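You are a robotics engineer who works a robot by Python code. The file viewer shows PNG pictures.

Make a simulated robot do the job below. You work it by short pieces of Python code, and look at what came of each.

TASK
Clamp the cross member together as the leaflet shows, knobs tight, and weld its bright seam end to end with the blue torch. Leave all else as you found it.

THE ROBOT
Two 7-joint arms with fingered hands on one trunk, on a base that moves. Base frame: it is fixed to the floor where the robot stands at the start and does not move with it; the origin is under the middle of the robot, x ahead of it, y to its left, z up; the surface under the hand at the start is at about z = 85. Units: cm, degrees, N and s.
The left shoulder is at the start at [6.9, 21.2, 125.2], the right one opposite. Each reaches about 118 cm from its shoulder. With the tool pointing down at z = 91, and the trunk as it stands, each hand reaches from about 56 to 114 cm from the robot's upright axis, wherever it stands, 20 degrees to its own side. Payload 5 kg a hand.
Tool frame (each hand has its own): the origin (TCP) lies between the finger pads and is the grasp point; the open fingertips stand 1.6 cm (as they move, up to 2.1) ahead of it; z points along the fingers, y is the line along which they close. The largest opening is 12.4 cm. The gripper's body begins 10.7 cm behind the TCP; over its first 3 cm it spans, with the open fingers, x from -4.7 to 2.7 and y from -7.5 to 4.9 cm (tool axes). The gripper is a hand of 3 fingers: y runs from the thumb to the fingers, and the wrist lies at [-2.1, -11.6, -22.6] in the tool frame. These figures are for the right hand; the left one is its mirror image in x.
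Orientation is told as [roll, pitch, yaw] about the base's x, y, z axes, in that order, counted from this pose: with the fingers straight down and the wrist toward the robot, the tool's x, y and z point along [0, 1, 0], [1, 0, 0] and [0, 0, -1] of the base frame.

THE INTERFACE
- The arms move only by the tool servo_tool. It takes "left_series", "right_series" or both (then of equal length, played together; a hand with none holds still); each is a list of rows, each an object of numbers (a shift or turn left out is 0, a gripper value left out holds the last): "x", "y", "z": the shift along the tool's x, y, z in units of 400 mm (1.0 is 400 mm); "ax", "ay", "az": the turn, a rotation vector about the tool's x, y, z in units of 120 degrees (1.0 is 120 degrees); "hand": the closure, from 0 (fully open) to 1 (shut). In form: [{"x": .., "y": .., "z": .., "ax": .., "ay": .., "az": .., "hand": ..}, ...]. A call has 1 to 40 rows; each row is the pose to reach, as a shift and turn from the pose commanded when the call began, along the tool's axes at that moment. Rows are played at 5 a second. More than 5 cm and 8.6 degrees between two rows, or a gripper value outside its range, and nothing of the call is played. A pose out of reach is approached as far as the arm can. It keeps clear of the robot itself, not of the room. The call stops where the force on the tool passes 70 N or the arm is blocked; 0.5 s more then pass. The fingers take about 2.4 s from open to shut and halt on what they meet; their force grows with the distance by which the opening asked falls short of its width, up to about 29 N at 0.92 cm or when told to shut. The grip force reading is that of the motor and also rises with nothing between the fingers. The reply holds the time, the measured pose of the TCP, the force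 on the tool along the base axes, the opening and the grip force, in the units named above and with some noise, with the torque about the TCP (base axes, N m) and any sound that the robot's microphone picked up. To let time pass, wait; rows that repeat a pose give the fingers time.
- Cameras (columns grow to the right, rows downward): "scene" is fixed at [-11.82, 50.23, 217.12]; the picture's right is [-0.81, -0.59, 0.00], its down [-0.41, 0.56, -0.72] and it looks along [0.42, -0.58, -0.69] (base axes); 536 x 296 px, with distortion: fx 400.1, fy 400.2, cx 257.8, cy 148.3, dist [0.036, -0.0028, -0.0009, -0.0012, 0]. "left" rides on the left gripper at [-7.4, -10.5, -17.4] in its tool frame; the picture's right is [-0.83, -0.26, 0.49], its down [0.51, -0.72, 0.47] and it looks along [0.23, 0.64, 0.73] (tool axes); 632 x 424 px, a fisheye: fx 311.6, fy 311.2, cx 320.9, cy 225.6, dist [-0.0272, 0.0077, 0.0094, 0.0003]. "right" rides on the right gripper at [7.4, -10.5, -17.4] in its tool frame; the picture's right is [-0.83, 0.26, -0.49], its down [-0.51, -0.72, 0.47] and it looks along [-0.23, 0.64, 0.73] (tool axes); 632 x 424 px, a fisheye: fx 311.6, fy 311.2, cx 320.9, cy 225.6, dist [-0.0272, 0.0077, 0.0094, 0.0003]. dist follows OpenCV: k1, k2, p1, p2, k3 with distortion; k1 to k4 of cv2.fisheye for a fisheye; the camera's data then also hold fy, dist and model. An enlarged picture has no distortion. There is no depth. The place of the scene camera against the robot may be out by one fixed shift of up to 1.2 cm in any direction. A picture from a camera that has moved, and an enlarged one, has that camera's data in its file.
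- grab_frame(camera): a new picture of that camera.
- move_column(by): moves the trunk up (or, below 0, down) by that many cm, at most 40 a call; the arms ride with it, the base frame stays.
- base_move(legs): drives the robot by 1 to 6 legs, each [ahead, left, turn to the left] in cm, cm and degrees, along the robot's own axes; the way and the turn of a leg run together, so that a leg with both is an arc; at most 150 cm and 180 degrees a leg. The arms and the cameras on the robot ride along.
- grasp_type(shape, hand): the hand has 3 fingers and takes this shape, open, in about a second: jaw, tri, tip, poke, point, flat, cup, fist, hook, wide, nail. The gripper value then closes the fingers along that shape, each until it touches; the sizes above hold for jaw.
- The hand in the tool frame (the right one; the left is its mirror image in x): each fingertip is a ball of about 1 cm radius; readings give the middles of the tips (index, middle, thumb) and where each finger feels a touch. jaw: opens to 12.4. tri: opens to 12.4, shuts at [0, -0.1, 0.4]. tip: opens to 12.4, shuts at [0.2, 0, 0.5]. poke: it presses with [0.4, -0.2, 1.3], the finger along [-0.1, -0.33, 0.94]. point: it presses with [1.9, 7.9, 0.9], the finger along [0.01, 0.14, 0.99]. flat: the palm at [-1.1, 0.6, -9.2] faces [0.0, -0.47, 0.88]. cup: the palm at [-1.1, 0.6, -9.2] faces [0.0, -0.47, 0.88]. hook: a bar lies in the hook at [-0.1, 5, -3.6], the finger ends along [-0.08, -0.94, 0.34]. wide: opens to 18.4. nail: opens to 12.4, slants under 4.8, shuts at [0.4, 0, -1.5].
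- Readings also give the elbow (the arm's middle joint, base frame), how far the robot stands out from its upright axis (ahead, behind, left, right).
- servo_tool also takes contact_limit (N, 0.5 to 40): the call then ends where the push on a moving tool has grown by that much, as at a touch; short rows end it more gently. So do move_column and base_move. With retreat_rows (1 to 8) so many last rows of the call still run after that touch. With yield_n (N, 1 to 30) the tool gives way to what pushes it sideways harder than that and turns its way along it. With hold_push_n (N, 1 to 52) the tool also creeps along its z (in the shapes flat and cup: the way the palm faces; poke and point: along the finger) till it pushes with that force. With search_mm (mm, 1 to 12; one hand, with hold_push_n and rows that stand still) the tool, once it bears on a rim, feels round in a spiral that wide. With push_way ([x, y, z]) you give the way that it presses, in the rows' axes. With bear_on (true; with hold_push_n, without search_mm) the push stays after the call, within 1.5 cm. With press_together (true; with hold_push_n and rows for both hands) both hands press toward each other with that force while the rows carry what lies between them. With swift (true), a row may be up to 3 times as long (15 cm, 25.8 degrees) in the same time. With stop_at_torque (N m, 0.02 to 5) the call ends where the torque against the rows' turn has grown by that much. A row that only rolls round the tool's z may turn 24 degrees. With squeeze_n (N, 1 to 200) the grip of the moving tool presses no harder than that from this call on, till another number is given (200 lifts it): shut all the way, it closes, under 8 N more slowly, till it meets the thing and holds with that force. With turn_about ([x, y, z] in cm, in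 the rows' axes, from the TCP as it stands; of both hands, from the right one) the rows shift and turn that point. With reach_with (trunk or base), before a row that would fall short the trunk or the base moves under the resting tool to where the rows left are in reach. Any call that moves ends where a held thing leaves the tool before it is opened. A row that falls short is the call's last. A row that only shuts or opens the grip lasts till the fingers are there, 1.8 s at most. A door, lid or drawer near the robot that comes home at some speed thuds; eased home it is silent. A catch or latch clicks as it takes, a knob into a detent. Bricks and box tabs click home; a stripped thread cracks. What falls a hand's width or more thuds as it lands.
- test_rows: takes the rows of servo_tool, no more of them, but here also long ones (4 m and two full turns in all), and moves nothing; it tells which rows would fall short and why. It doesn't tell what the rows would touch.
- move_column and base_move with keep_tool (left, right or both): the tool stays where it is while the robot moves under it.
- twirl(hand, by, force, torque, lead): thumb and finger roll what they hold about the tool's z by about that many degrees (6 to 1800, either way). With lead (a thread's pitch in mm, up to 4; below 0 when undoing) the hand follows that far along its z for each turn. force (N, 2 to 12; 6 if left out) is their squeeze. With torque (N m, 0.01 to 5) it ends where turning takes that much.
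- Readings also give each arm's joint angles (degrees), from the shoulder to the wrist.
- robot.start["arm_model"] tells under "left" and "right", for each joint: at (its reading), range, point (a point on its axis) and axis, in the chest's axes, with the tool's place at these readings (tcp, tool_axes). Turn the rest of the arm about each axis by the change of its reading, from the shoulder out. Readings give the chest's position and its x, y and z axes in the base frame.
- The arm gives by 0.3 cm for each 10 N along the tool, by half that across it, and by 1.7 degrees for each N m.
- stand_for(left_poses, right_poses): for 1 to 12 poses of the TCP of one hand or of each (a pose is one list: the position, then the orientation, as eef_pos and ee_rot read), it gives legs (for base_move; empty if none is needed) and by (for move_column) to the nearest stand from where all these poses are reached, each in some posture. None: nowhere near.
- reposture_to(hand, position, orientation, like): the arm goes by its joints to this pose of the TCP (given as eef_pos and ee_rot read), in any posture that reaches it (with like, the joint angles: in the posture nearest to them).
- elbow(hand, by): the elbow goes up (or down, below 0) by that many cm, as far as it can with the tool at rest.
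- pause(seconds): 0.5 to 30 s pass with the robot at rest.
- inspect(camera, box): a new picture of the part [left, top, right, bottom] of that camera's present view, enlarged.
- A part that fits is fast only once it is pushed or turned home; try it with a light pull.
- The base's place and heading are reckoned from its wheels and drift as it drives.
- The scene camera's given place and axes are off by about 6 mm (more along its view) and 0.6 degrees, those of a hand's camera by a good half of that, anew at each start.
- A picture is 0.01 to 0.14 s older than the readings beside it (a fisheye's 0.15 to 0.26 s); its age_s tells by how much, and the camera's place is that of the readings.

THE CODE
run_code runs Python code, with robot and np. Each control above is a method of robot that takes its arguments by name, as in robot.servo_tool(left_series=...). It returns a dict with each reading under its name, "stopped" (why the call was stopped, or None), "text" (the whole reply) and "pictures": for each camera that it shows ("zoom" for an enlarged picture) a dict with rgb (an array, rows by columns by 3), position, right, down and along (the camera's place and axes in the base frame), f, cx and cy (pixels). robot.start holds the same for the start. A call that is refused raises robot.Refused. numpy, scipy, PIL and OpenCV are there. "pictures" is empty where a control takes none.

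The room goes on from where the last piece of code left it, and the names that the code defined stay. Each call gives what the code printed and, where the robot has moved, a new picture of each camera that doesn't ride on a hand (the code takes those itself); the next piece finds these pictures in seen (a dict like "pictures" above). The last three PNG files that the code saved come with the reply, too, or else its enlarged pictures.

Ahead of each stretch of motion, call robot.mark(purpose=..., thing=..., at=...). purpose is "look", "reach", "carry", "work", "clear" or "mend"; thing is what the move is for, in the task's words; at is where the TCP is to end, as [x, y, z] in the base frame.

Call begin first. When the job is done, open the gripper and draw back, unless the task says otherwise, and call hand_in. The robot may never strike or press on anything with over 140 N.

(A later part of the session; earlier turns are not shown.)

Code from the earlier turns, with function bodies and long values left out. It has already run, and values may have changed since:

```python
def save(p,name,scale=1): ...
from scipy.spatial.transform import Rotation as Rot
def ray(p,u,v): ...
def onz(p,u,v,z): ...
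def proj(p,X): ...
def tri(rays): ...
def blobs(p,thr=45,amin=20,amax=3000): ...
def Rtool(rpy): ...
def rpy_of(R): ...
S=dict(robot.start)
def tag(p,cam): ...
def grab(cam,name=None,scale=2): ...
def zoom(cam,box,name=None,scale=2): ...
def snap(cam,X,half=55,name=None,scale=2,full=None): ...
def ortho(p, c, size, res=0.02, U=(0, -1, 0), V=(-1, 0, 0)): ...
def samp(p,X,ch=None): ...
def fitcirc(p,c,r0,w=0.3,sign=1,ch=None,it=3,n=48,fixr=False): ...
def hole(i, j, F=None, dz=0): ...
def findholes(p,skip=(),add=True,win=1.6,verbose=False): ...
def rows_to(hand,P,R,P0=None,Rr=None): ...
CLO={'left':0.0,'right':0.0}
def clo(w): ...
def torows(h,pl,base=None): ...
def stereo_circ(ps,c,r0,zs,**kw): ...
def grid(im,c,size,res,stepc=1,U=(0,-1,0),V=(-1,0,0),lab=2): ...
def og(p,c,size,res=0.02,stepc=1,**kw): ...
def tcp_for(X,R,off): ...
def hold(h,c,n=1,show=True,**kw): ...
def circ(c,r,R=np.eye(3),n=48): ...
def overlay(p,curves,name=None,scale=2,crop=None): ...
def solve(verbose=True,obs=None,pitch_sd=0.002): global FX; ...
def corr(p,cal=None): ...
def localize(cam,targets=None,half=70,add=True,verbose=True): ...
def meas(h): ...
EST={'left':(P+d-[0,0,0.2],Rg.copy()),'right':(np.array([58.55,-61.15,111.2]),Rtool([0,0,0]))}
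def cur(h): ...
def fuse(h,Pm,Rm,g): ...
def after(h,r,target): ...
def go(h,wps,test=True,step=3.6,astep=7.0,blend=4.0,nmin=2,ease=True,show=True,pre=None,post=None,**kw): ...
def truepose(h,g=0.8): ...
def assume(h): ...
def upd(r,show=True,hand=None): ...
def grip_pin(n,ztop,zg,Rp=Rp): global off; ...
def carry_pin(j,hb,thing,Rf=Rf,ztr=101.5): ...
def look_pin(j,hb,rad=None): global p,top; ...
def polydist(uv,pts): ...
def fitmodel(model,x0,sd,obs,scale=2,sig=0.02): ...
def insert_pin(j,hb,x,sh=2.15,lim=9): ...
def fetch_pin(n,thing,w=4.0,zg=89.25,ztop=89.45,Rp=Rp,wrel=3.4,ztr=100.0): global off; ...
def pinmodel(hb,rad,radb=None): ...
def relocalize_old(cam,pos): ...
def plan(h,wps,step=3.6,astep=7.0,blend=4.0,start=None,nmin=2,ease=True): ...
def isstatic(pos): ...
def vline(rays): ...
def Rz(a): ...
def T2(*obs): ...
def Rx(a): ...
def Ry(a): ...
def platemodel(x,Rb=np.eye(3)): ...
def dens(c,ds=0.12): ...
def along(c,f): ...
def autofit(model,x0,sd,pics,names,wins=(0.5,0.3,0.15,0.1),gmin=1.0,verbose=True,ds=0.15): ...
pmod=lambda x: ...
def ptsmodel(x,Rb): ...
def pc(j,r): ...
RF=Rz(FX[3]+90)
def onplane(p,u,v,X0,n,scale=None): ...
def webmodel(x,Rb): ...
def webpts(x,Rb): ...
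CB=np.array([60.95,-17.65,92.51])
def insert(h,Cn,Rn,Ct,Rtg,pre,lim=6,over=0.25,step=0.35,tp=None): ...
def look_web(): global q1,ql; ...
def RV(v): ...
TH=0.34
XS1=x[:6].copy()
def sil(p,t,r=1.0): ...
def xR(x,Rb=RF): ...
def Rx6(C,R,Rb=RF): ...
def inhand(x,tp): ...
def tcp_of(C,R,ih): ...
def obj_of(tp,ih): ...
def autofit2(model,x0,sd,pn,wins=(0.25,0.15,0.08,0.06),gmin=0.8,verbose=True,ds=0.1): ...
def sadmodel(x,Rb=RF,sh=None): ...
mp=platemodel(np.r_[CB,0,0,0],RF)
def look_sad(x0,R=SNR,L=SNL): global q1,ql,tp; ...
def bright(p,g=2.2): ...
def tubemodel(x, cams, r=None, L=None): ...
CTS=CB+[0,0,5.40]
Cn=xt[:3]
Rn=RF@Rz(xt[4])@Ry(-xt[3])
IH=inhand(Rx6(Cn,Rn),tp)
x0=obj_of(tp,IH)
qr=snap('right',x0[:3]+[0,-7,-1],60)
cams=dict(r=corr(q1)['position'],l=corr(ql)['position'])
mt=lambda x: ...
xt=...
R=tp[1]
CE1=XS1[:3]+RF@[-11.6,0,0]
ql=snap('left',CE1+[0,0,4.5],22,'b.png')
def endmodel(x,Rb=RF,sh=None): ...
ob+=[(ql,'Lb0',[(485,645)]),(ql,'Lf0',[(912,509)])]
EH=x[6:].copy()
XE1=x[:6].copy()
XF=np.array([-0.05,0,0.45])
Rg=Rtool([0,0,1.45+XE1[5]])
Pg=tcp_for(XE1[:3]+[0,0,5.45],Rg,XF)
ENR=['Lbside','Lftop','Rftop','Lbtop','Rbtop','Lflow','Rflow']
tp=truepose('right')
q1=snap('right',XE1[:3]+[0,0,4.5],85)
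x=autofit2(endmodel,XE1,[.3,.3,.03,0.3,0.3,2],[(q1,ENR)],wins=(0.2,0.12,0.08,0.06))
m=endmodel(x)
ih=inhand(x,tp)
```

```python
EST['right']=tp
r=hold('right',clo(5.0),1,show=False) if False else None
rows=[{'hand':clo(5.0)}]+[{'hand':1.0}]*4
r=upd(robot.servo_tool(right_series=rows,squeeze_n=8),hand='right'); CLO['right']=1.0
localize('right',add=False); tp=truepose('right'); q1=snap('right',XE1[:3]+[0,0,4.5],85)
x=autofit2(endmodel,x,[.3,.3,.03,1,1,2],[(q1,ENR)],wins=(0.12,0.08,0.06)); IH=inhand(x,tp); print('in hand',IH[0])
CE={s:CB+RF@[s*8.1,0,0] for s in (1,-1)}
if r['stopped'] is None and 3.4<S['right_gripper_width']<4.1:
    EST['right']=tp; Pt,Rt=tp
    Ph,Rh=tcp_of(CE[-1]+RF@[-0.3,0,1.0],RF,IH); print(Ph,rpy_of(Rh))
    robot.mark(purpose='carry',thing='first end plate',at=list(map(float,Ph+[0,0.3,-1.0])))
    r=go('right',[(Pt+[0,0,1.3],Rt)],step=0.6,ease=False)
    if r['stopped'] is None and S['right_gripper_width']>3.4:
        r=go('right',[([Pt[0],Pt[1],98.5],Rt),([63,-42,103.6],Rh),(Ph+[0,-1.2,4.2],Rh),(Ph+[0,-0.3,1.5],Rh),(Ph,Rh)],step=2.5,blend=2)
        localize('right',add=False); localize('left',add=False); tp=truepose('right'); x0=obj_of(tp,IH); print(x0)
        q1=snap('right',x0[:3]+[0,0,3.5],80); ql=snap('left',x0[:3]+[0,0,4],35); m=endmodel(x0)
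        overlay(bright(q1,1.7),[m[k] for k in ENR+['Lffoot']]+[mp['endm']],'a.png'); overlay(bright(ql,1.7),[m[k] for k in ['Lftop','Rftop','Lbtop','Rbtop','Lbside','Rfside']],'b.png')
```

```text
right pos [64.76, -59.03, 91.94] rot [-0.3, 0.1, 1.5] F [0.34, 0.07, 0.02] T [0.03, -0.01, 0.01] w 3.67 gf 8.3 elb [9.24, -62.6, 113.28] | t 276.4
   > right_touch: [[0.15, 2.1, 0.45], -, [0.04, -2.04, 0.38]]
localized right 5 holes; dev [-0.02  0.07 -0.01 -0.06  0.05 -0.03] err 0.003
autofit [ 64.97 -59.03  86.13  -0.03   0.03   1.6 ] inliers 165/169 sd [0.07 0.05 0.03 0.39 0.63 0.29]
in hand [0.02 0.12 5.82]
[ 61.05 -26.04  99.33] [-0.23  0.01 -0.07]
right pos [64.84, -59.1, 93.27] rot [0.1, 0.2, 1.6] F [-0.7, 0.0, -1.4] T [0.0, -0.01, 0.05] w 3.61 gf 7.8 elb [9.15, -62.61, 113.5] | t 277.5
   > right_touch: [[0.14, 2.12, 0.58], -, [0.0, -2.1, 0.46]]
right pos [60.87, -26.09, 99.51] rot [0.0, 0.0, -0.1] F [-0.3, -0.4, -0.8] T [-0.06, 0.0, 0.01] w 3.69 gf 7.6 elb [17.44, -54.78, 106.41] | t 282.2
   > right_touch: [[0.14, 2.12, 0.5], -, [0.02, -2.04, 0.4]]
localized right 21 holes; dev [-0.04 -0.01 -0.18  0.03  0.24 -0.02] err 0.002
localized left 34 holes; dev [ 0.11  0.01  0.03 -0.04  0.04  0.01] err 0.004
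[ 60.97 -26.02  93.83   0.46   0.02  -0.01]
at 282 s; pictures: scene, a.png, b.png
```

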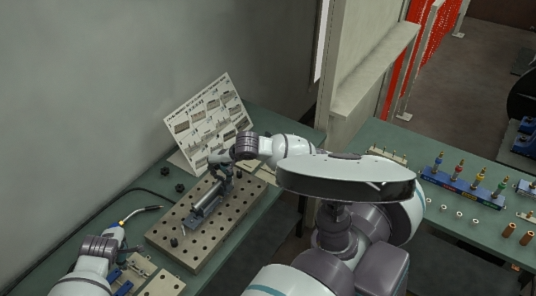

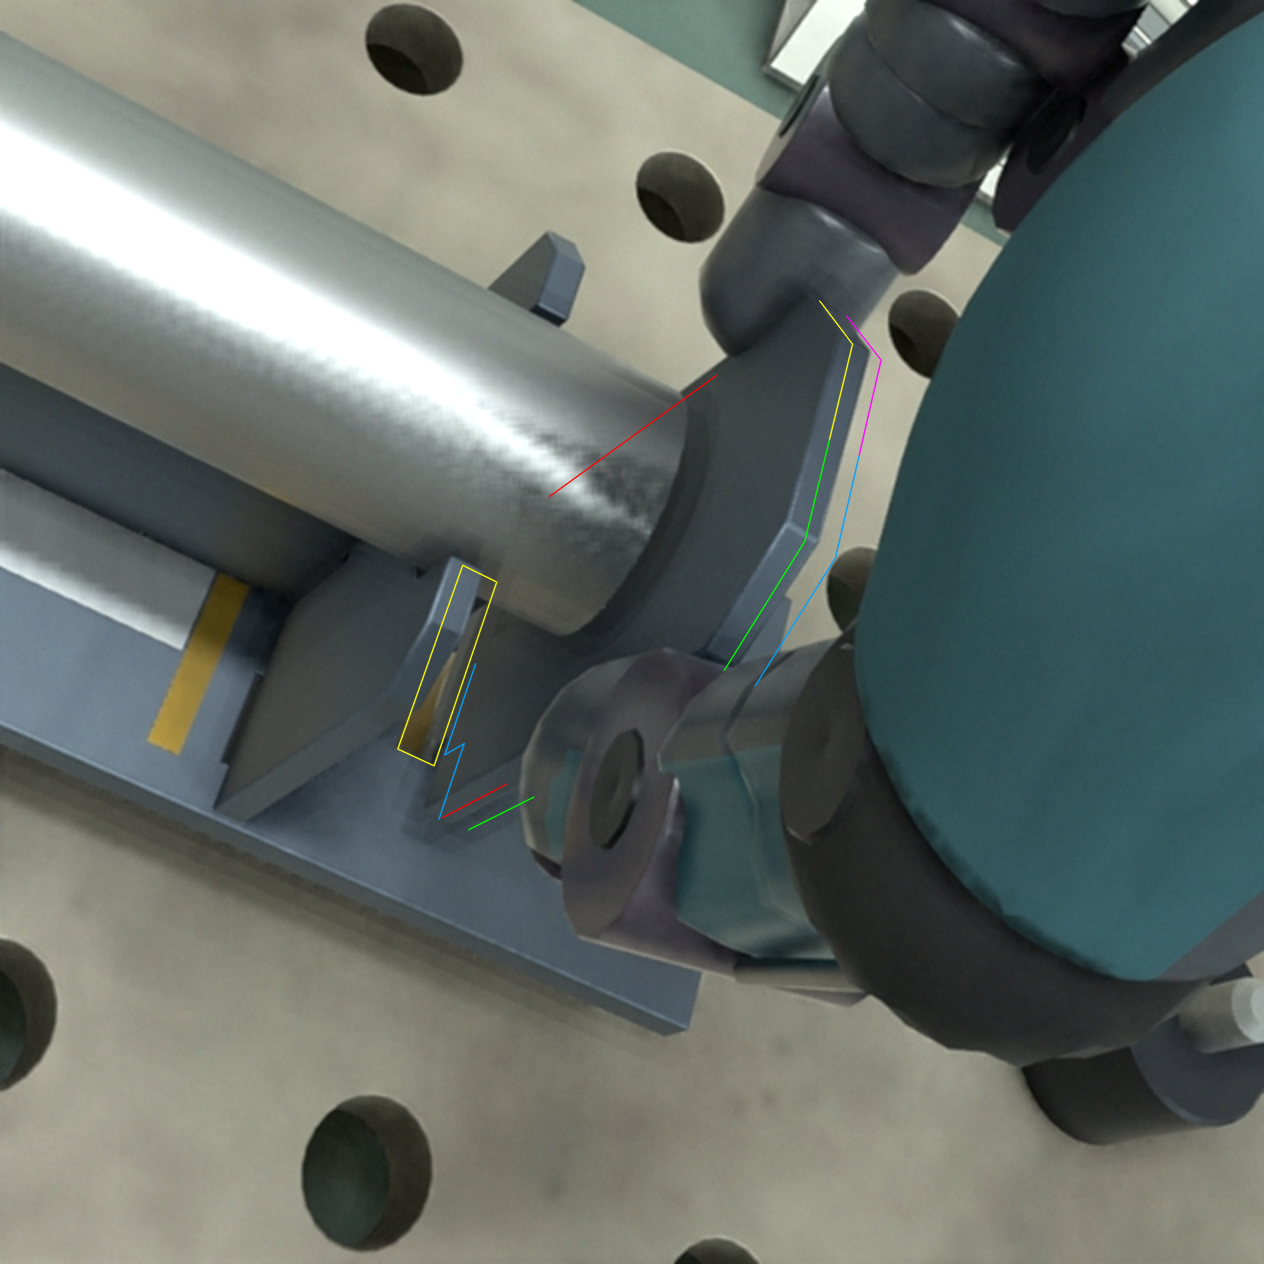

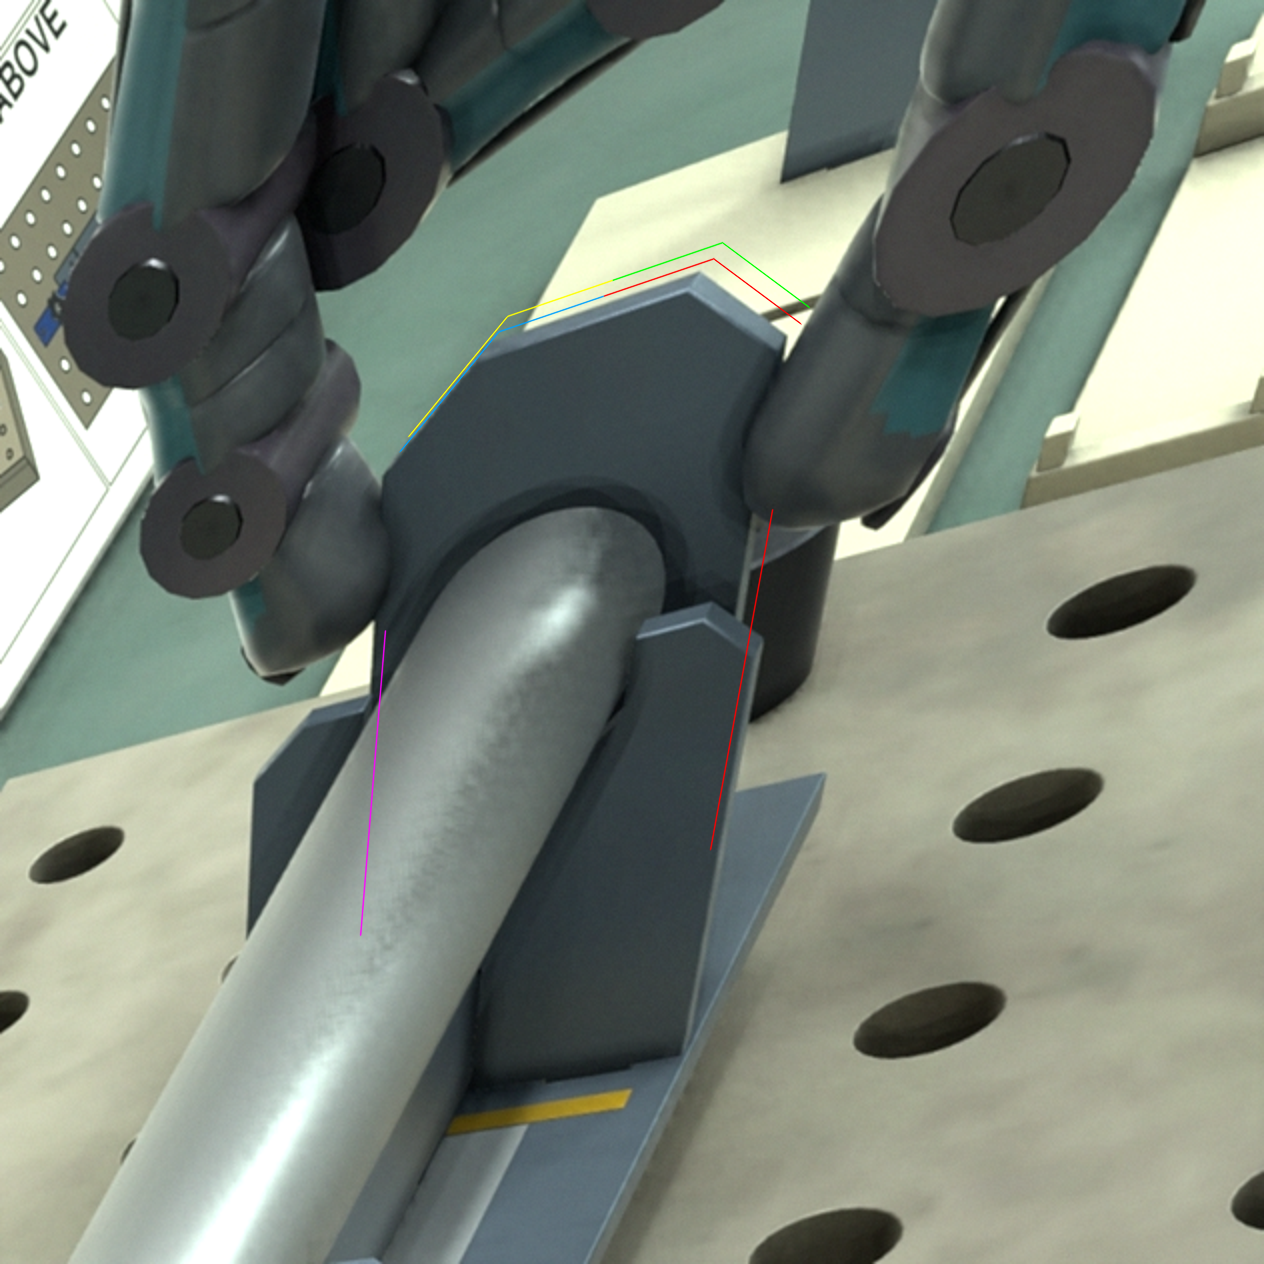

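```python
localize('right',add=False); tp=truepose('right'); x0=obj_of(tp,IH); print(tp[0],x0)
q1n=snap('right',x0[:3]+[0,0,3.5],80)
ob=[(q1,n,[p]) for n,p in dict(Lf0=(426,808),Lf1=(706,652),Lf2=(789,522),Rf2=(820,539),Lb2=(841,335),Rb2=(870,351)).items()]
ob+=[(ql,n,[p]) for n,p in dict(Lf2=(691,287),Rf2=(701,271),Lf1=(778,350),Rf1=(787,336),Lb2=(477,360),Lb1=(383,478)).items()]
x=fitmodel(endmodel,x0,[.4,.4,.4,4,4,4],ob)
ENR=['Lftop','Rftop','Lbtop','Rbtop','Lflow','Lfsh']; ENL=['Lftop','Rftop','Lbtop']
x=autofit2(endmodel,x,[.3,.3,.3,3,3,3],[(q1n,ENR),(ql,ENL)],wins=(0.12,0.08,0.06)); m=endmodel(x)
print('rel',(x[:3]-CE[-1])@RF,x[3:]@RF, 'in hand',inhand(x,tp)[0])
za=snap('right',CE[-1]+RF@[0,1.0,0.5],24)
overlay(bright(q1n,1.7),[m[k] for k in ENR+['Lffoot']]+[mp['endm']],'a.png'); overlay(bright(za,2.5),[m['Lffoot'],mp['endm']],'b.png')
```

```text
localized right 21 holes; dev [-0.04 -0.01 -0.18  0.03  0.23 -0.02] err 0.003
[ 60.85 -26.06  99.66] [ 60.97 -26.02  93.83   0.46   0.02  -0.01]
fit [ 61.05 -25.91  93.64   0.6    0.67  -0.85] +- [0.02 0.02 0.01 0.18 0.13 0.29] res [0.02, 0.02, 0.04, 0.03, 0.02, 0.03, 0.02, 0.04, 0.02, 0.03, 0.03, 0.02]
autofit [ 61.   -25.91  93.65   0.61   1.21  -2.17] inliers 161/190 sd [0.03 0.02 0.01 0.18 0.33 0.49]
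rel [-0.15  0.16  1.14] [ 1.2  -0.64 -2.17] in hand [0.13 0.15 6.01]
at 282 s; pictures: a.png, b.png
```

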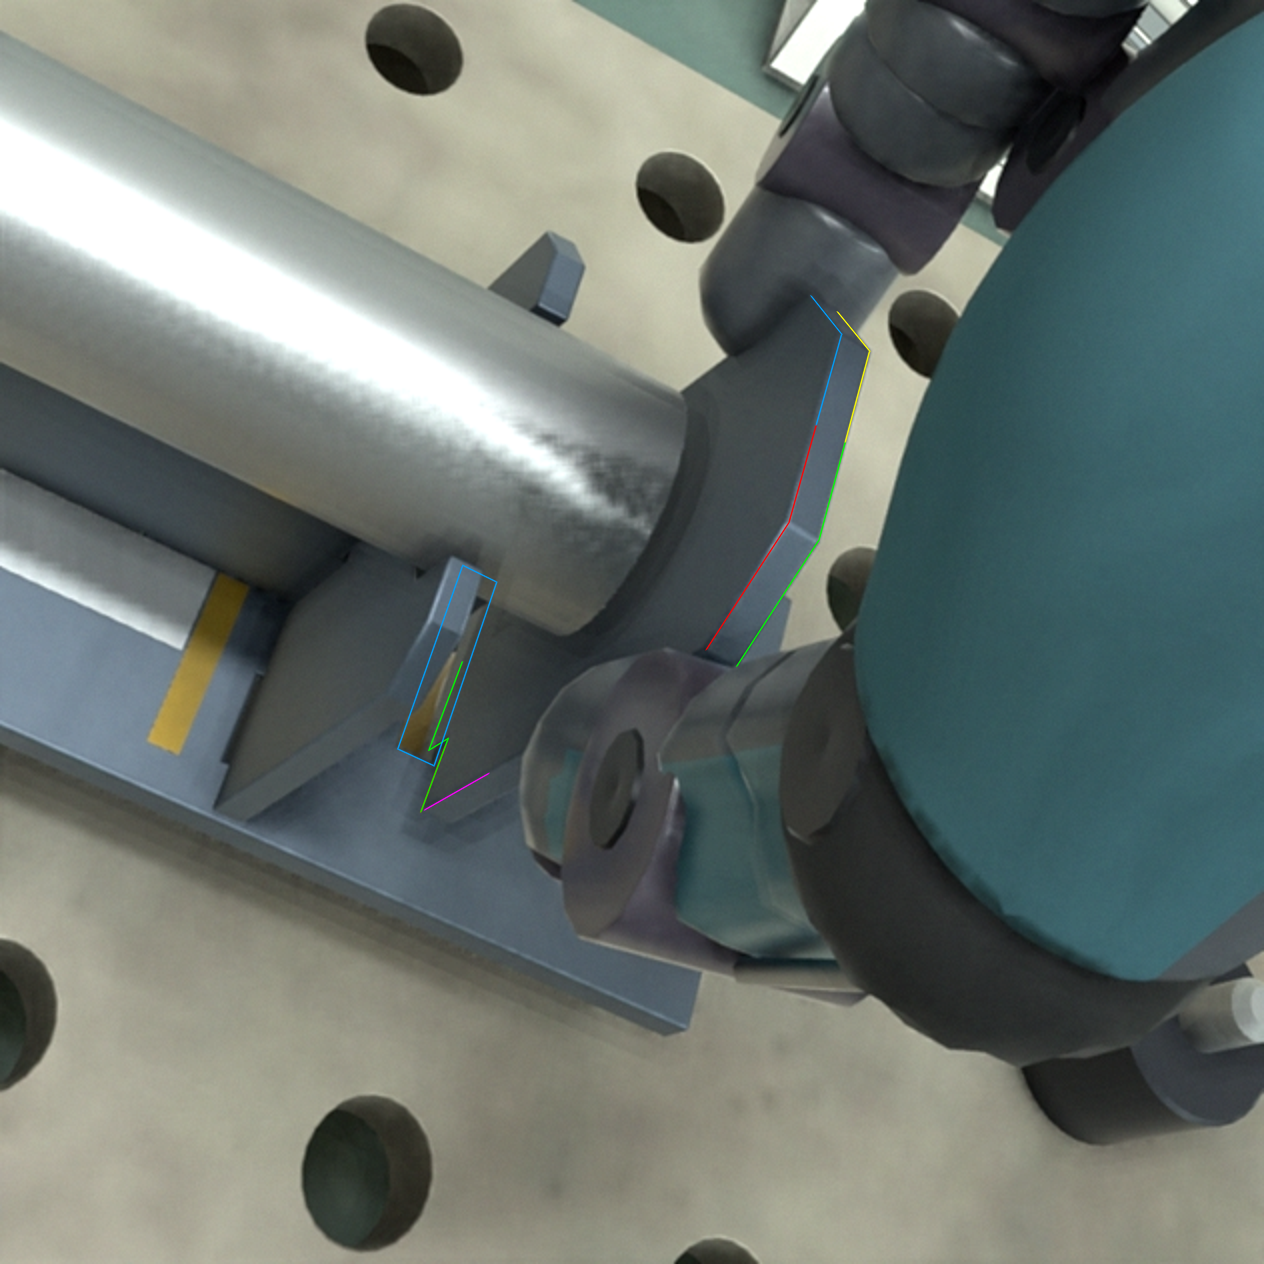

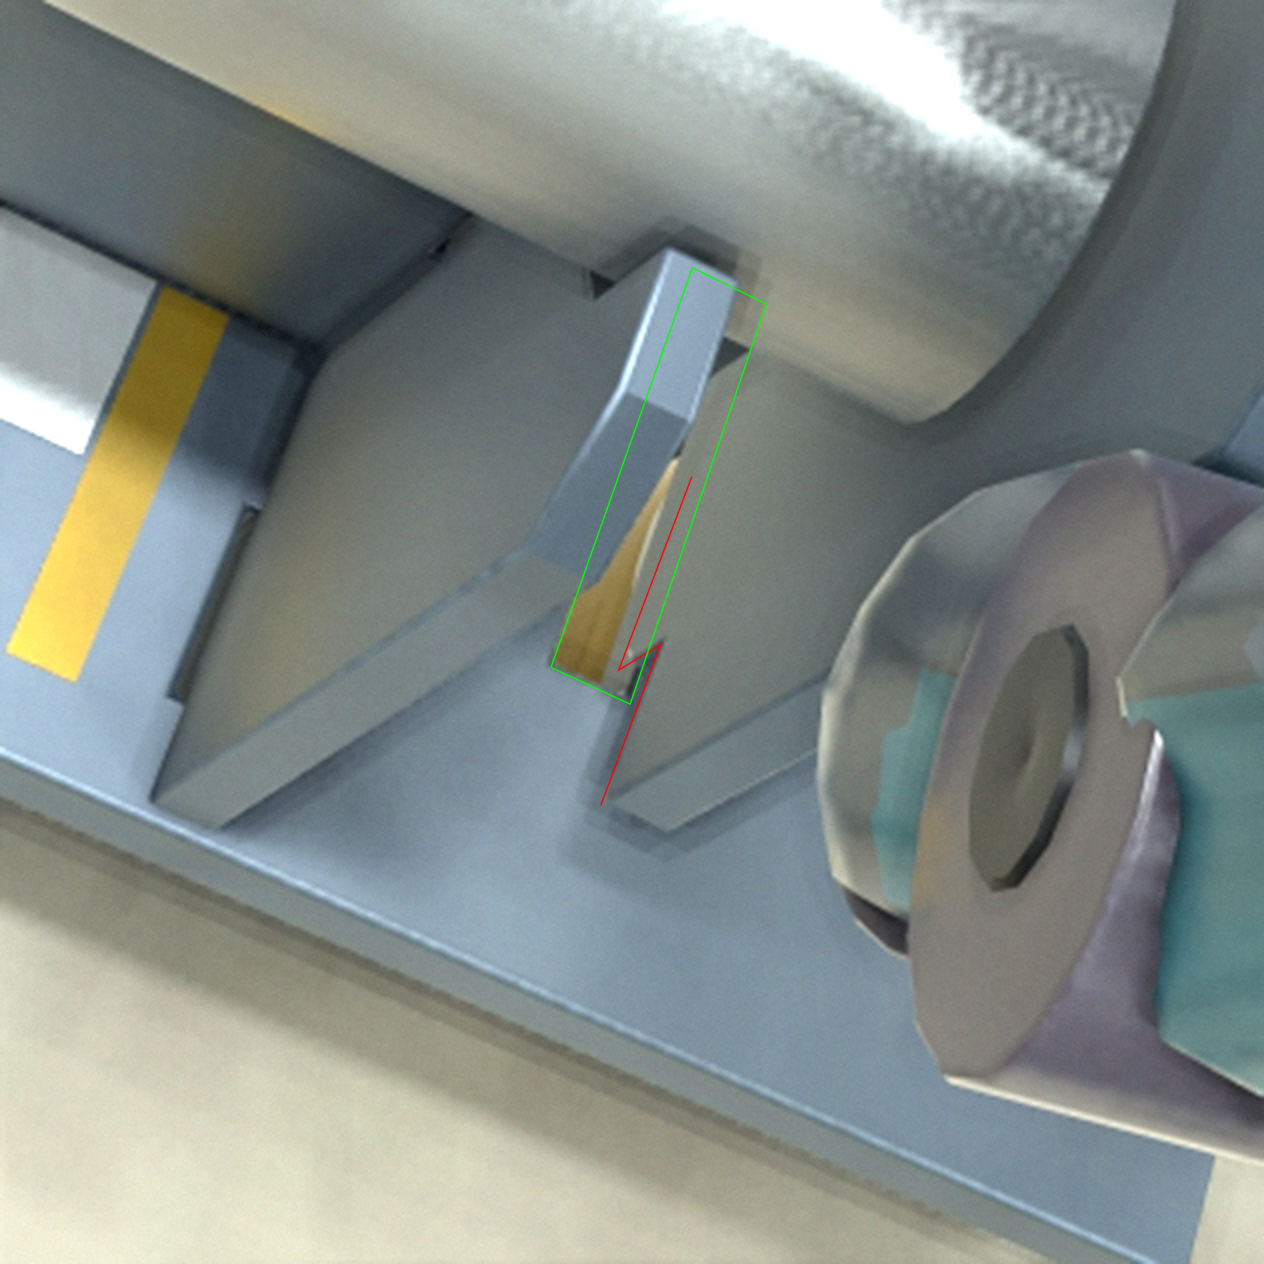

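```python
x=np.array([61.04,-25.915,93.645,0.6,0.8,-1.1])
Cn,Rn=xR(x); IH=inhand(x,tp)
r,Pf,Rf=insert('right',Cn,Rn,CE[-1],RF,pre=0.75,lim=4,over=0.3,step=0.25,tp=tp)
def look_end(s,R=None,L=None):
    global q1,ql,tp
    R=R or ENR; L=L or ENL
    localize('right',add=False); localize('left',add=False); tp=truepose('right'); x0=obj_of(tp,IH)
    q1=snap('right',x0[:3]+[0,0,3.5],80); ql=snap('left',x0[:3]+[0,0,4],35); za=snap('right',CE[s]+RF@[0,1.0,0.5],24)
    x=autofit2(endmodel,x0,[.2,.2,.2,2,2,1],[(q1,R),(ql,L),(za,['Lflow','Rflow','Lfsh'])],wins=(0.12,0.08,0.06)); m=endmodel(x)
    print('pred',(x0[:3]-CE[s])@RF,'rel',(x[:3]-CE[s])@RF,x[3:]@RF)
    overlay(bright(q1,1.7),[m[k] for k in R],'a.png'); overlay(bright(za,2.5),[m['Lffoot'],mp['endm' if s<0 else 'endp']],'b.png'); overlay(bright(ql,1.7),[m[k] for k in L],'c.png')
    return x
x=look_end(-1)
```

```text
shift [ 0.11  0.17 -1.13] turn [-0.6 -0.8  1.1]
right pos [60.93, -25.86, 98.92] rot [-0.5, -0.8, 0.8] F [0.0, -0.3, 0.9] T [0.0, 0.0, 0.03] w 3.6 gf 8.0 elb [17.35, -54.97, 106.07] | t 283.8
   > right_touch: [[0.14, 2.11, 0.55], -, [0.16, -2.07, 0.42]]
   > stopped in row 5 (right hand): the force on the tool changed by as much as was asked; the commanded pose now lies on the row's line, as far along as the tool got
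short by [ 0.04 -0.03  0.4 ]
localized right 17 holes; dev [-0.02 -0.02 -0.12 -0.14  0.07 -0.06] err 0.002
localized left 35 holes; dev [ 0.11  0.02  0.05 -0.04  0.03  0.02] err 0.003
autofit [ 61.26 -25.81  93.03  -0.29  -1.33  -0.01] inliers 138/198 sd [0.04 0.02 0.01 0.16 0.37 0.46]
pred [-0.02 -0.09  0.54] rel [-0.07 -0.1   0.52] [-1.32  0.33 -0.01]
at 284 s; pictures: scene, a.png, b.png, c.png
```

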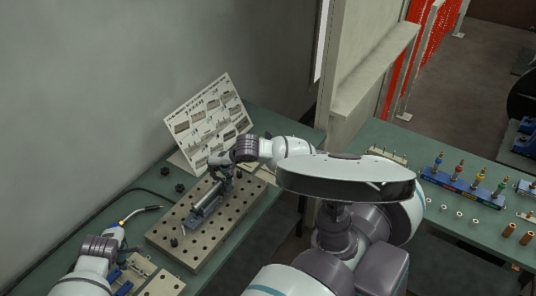

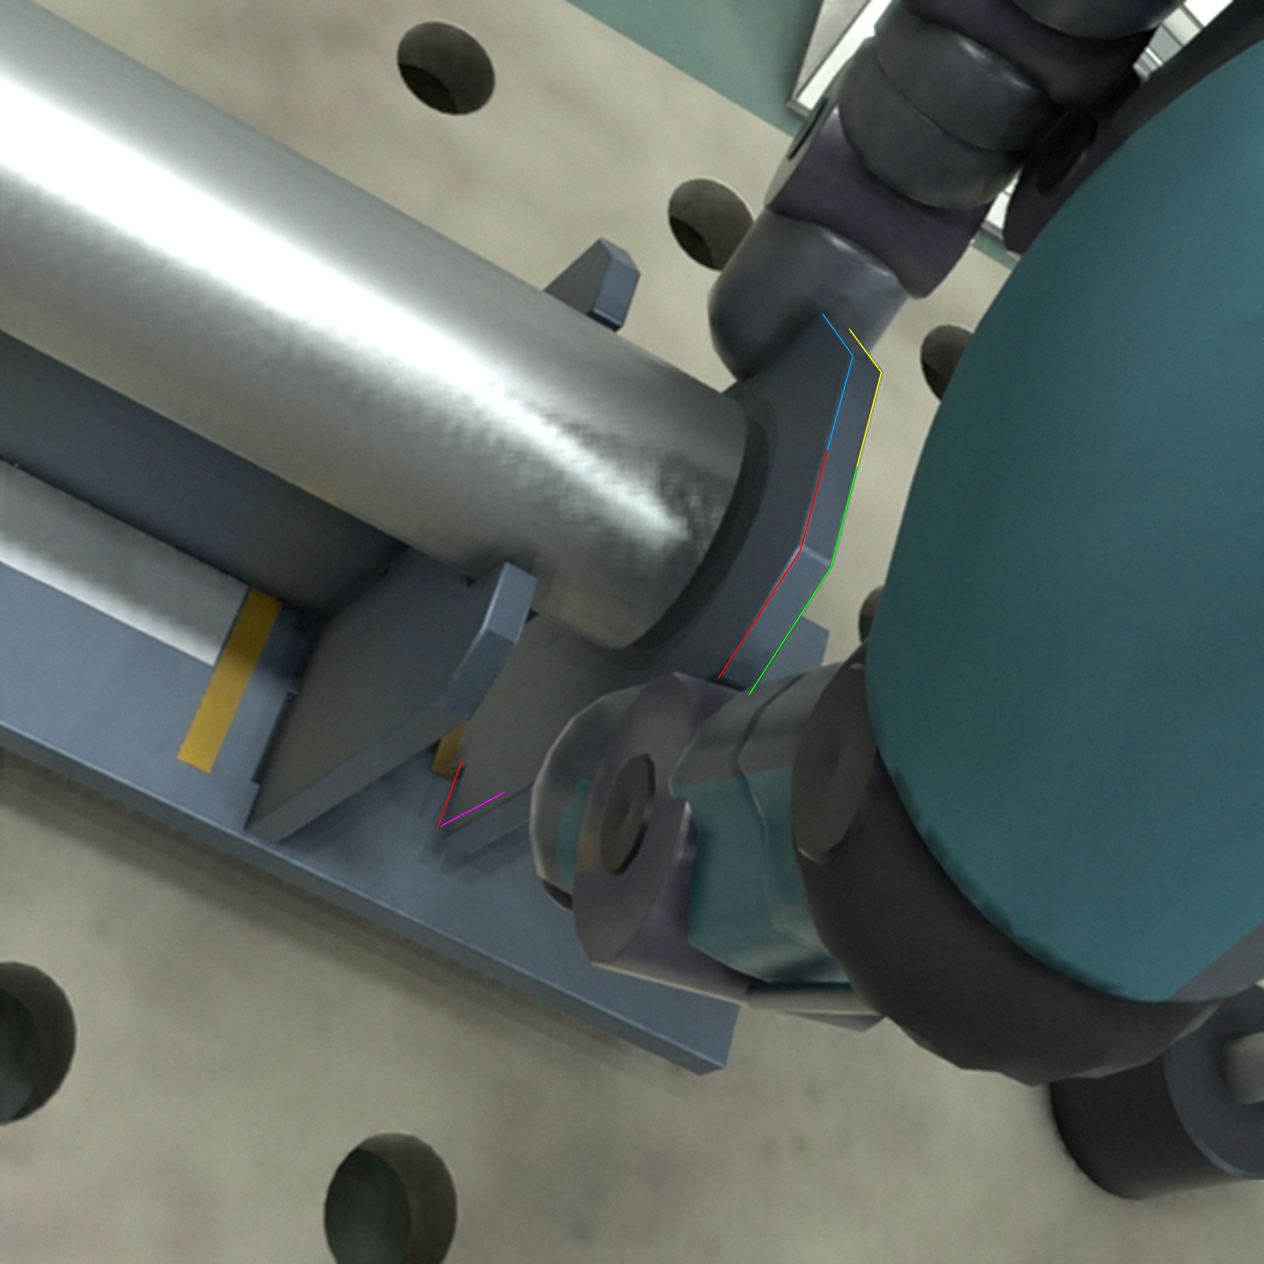

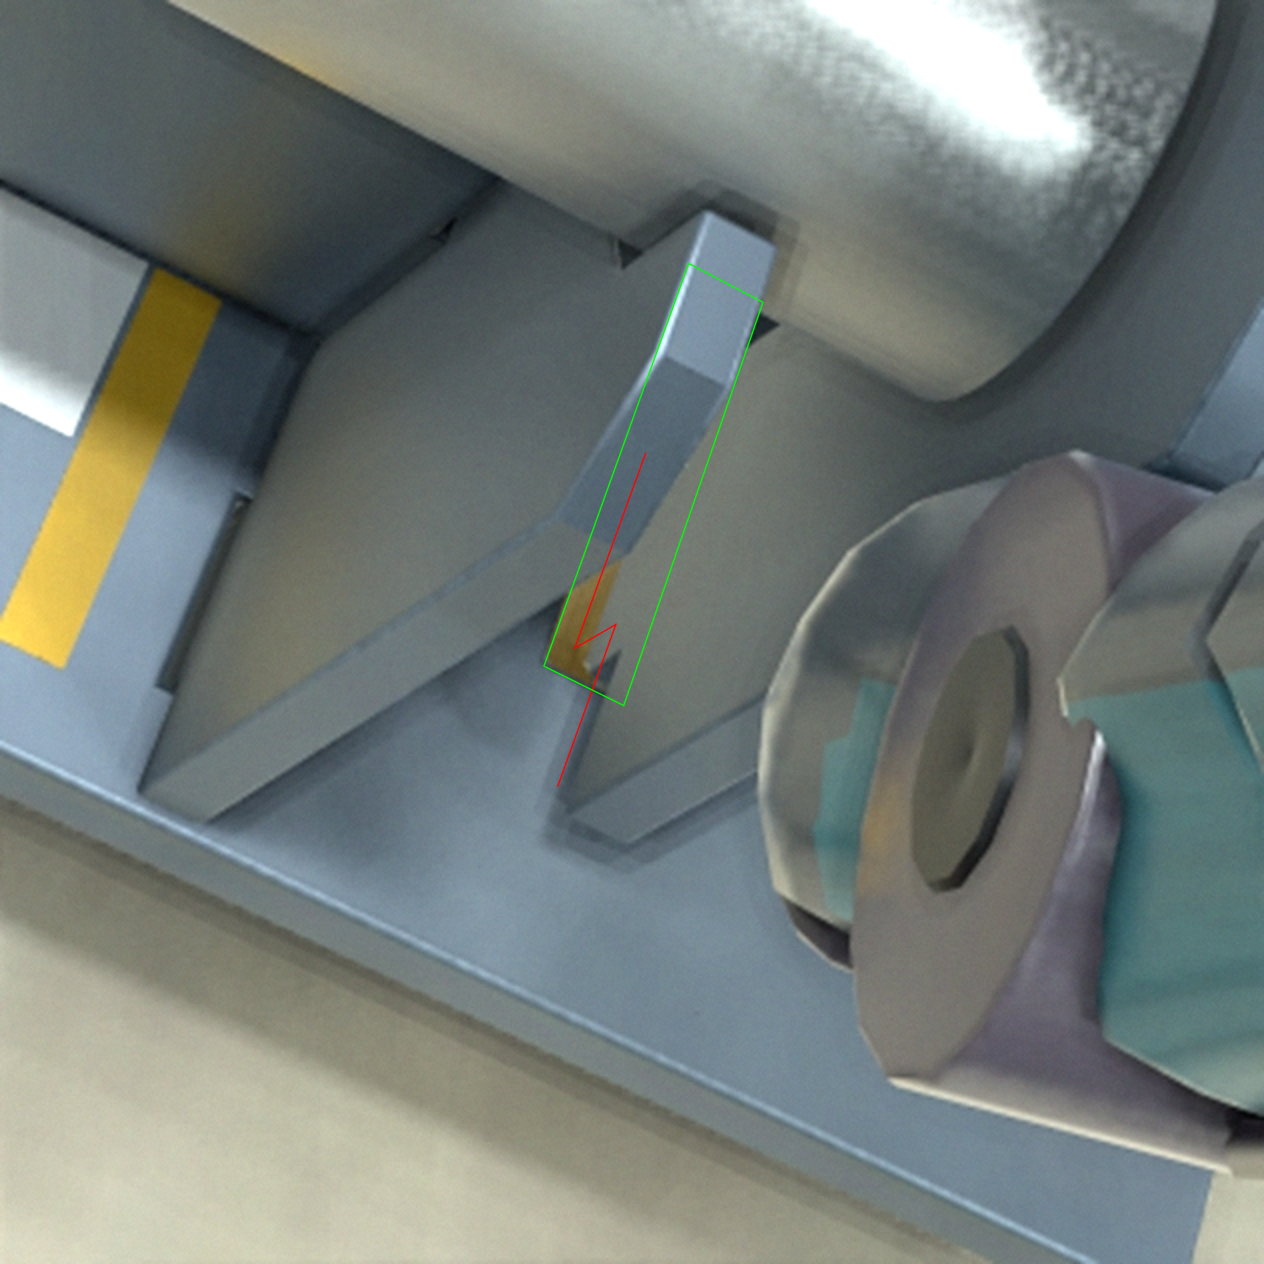

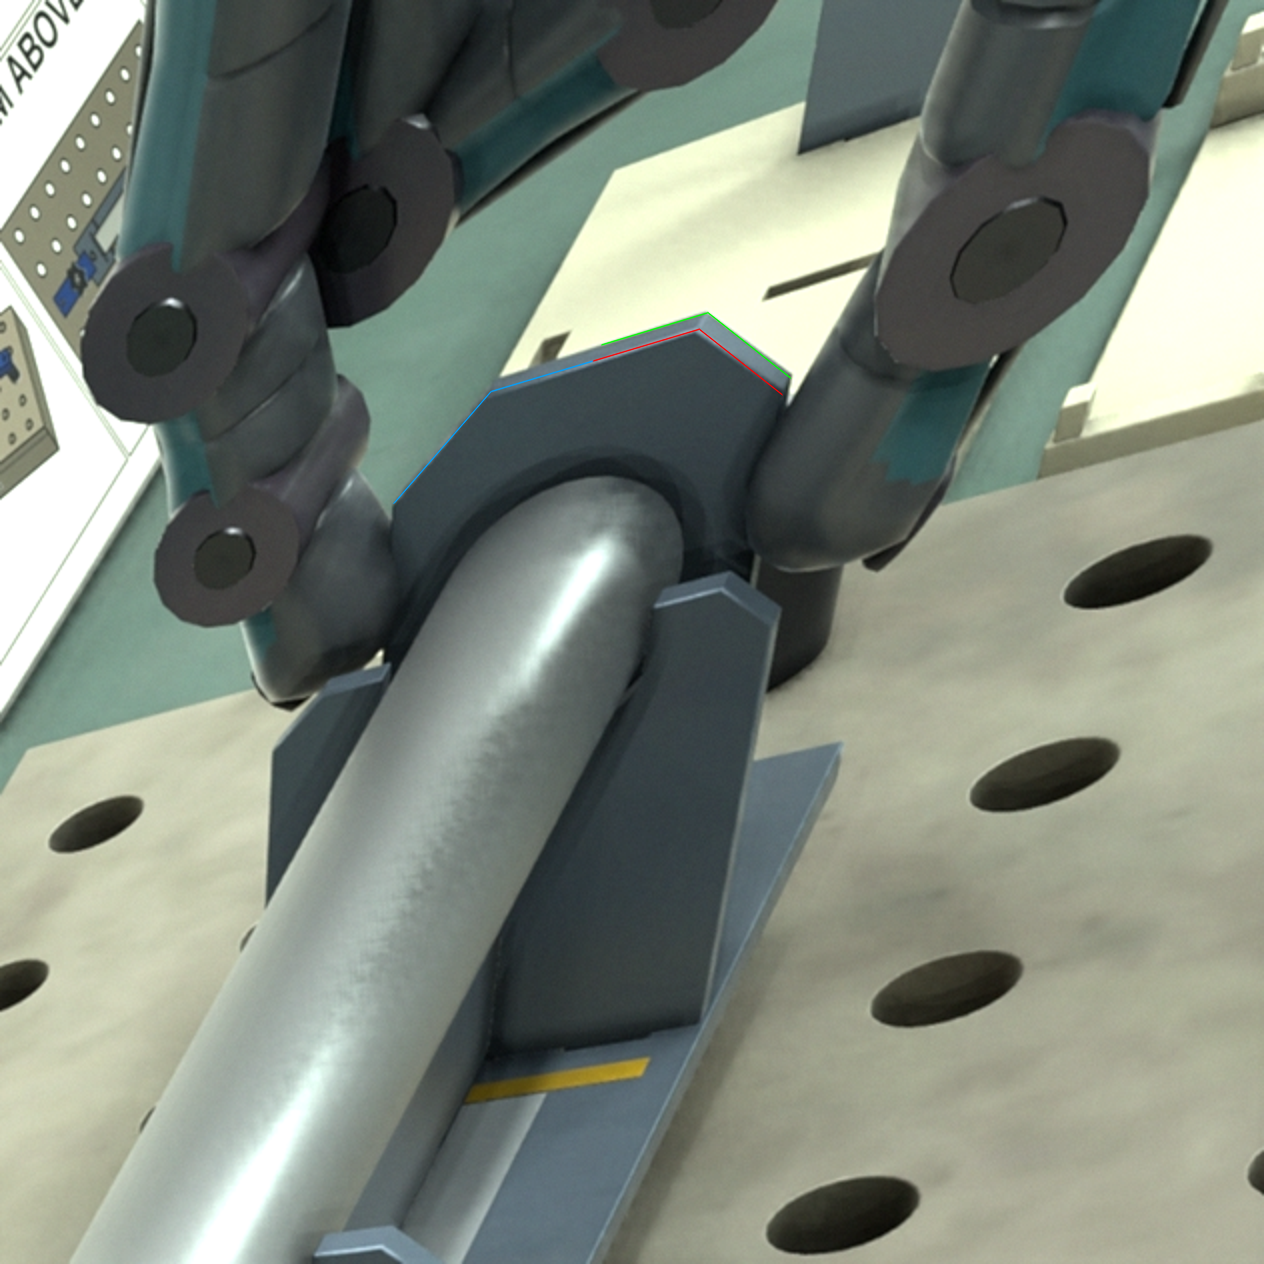

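```python
za=snap('right',CE[-1]+RF@[0,1.0,0.5],24)
ob=[(q1,n,[p]) for n,p in dict(Lf2=(801,547),Rf2=(833,565),Lb2=(853,356),Rb2=(882,372)).items()]
ob+=[(ql,n,[p]) for n,p in dict(Lf2=(699,331),Rf2=(708,314),Lf1=(783,394),Rf1=(791,377),Lb2=(492,392),Lb1=(393,507)).items()]
ob+=[(za,'Lf0',[(568,817)]),(za,'Rf0',[(627,846)])]
x=fitmodel(endmodel,x,[.4,.4,.4,4,4,4],ob); m=endmodel(x)
print('rel',(x[:3]-CE[-1])@RF,x[3:]@RF, 'in hand',inhand(x,tp)[0],IH[0])
zb=snap('right',CE[-1]+RF@[0,1.3,0.3],10)
overlay(bright(zb,2.5),[m['Lffoot'],mp['endm']],'b.png'); save(bright(zb,2.5),'a.png',2)
```

```text
fit [ 61.16 -25.95  93.    -1.22  -0.53  -0.5 ] +- [0.01 0.02 0.01 0.15 0.11 0.27] res [0.03, 0.02, 0.02, 0.02, 0.02, 0.02, 0.01, 0.02, 0.06, 0.04, 0.02, 0.03]
rel [-0.2  -0.    0.49] [-0.5   1.24 -0.5 ] in hand [-0.06  0.11  6.06] [0.12 0.19 6.01]
at 284 s; pictures: b.png, a.png
```

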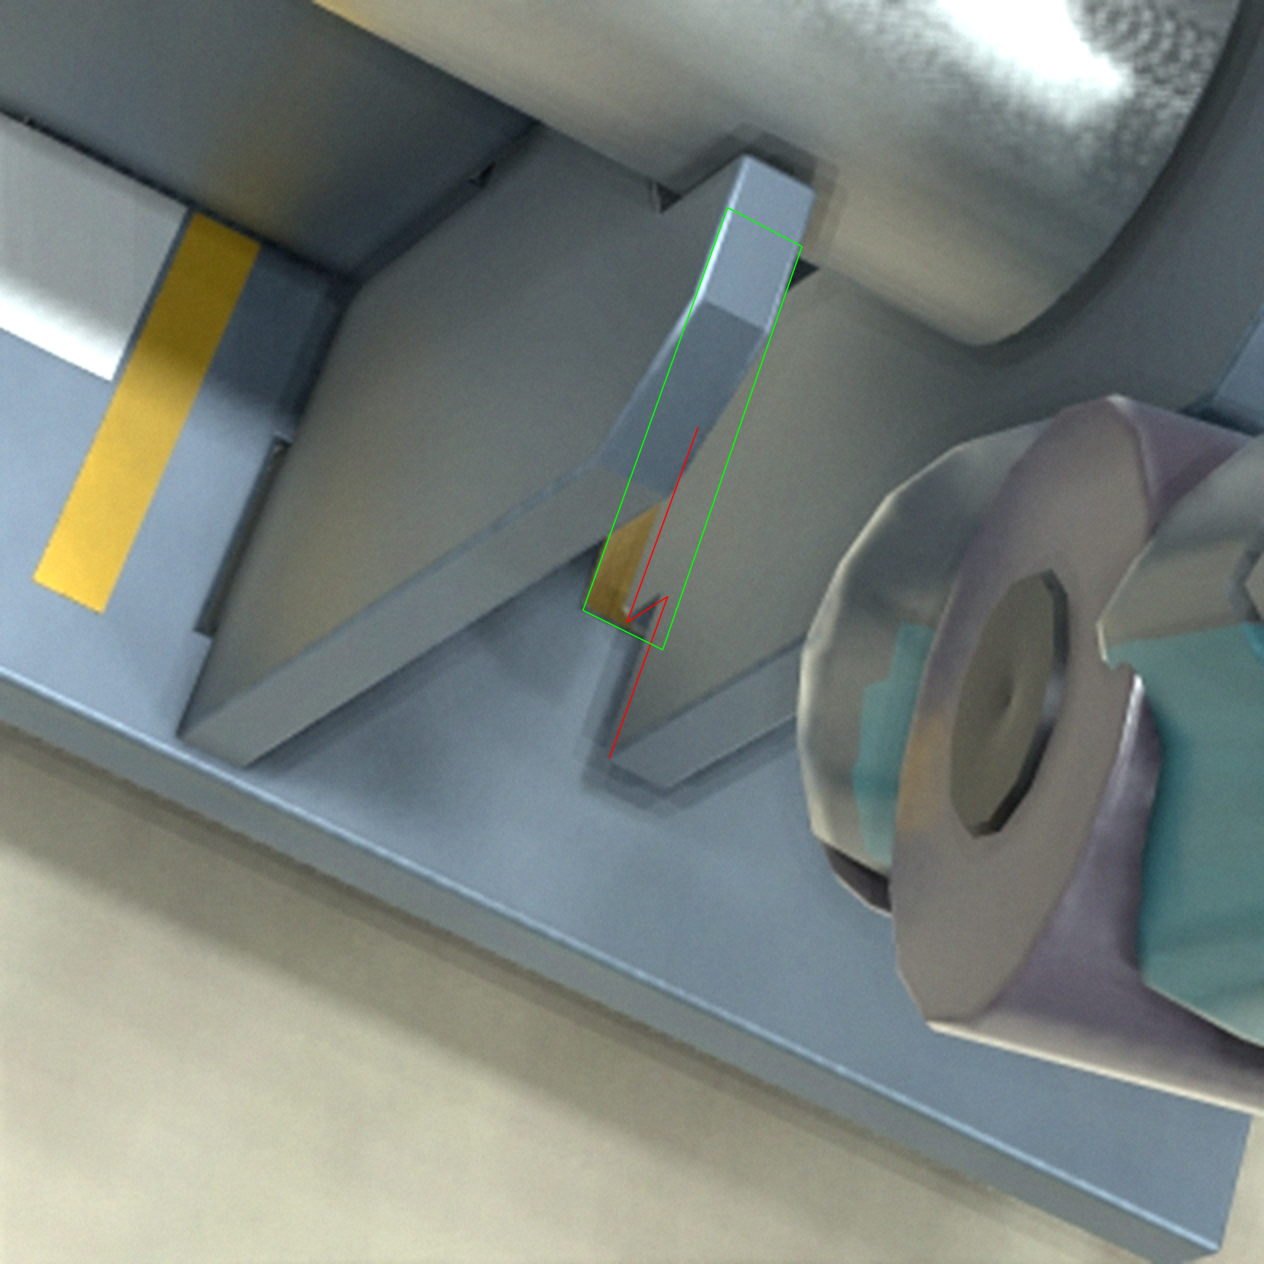

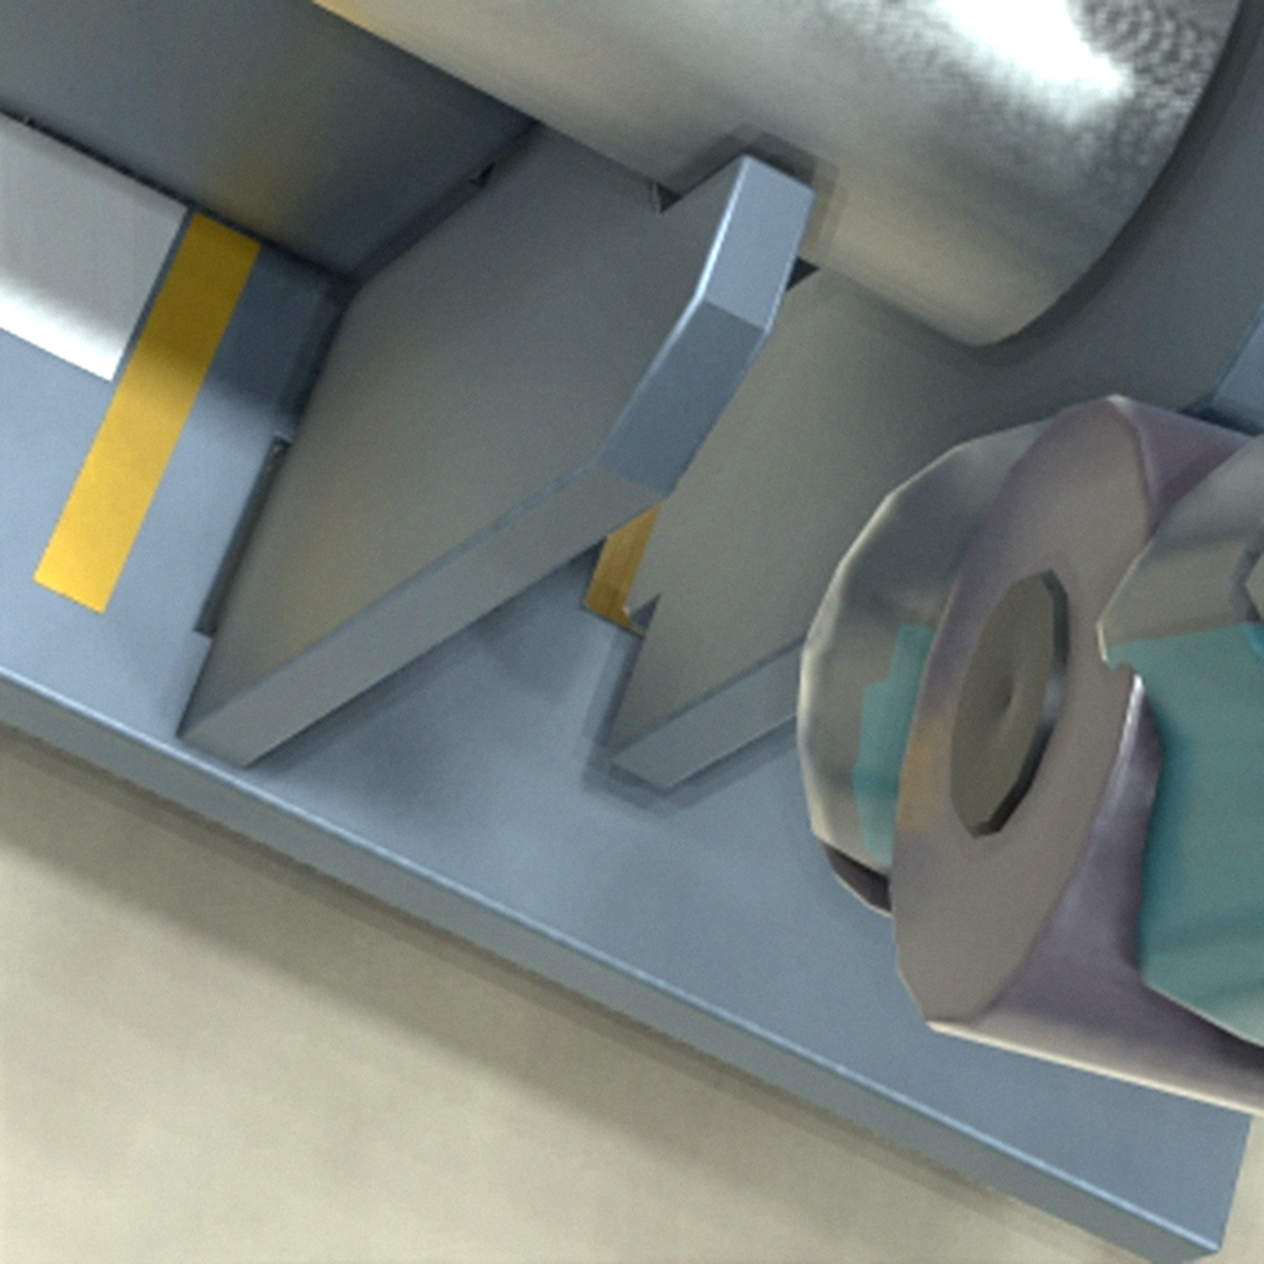

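```python
robot.mark(purpose='work',thing='first end plate',at=[61.0,-25.85,98.5])
Cn,Rn=xR(x); IH=inhand(x,tp); EST['right']=tp
P1,R1_=tcp_of(CE[-1]+RF@[-0.04,0,0.75],RF,IH)
r=go('right',[(tp[0]+[0,0,0.22],tp[1]),(P1,R1_)],step=0.2,astep=0.8,blend=0.05)
x=look_end(-1)
```

```text
right pos [61.14, -25.98, 99.09] rot [0.3, -0.3, 1.4] F [-0.4, -0.1, -0.5] T [-0.03, 0.01, 0.0] w 3.57 gf 8.6 elb [17.55, -54.67, 106.16] | t 285.2
   > right_touch: [[0.02, 2.08, 0.5], -, [0.1, -2.07, 0.41]]
localized right 18 holes; dev [ 0.03  0.05  0.14 -0.09 -0.04  0.04] err 0.002
localized left 35 holes; dev [ 0.09  0.01  0.02 -0.04  0.04  0.02] err 0.003
autofit [ 61.42 -26.    92.96  -0.77   0.01  -0.04] inliers 161/180 sd [0.04 0.03 0.01 0.24 0.41 0.45]
pred [-0.26 -0.2   0.4 ] rel [-0.25 -0.26  0.45] [ 0.03  0.77 -0.04]
at 285 s; pictures: scene, a.png, b.png, c.png
```

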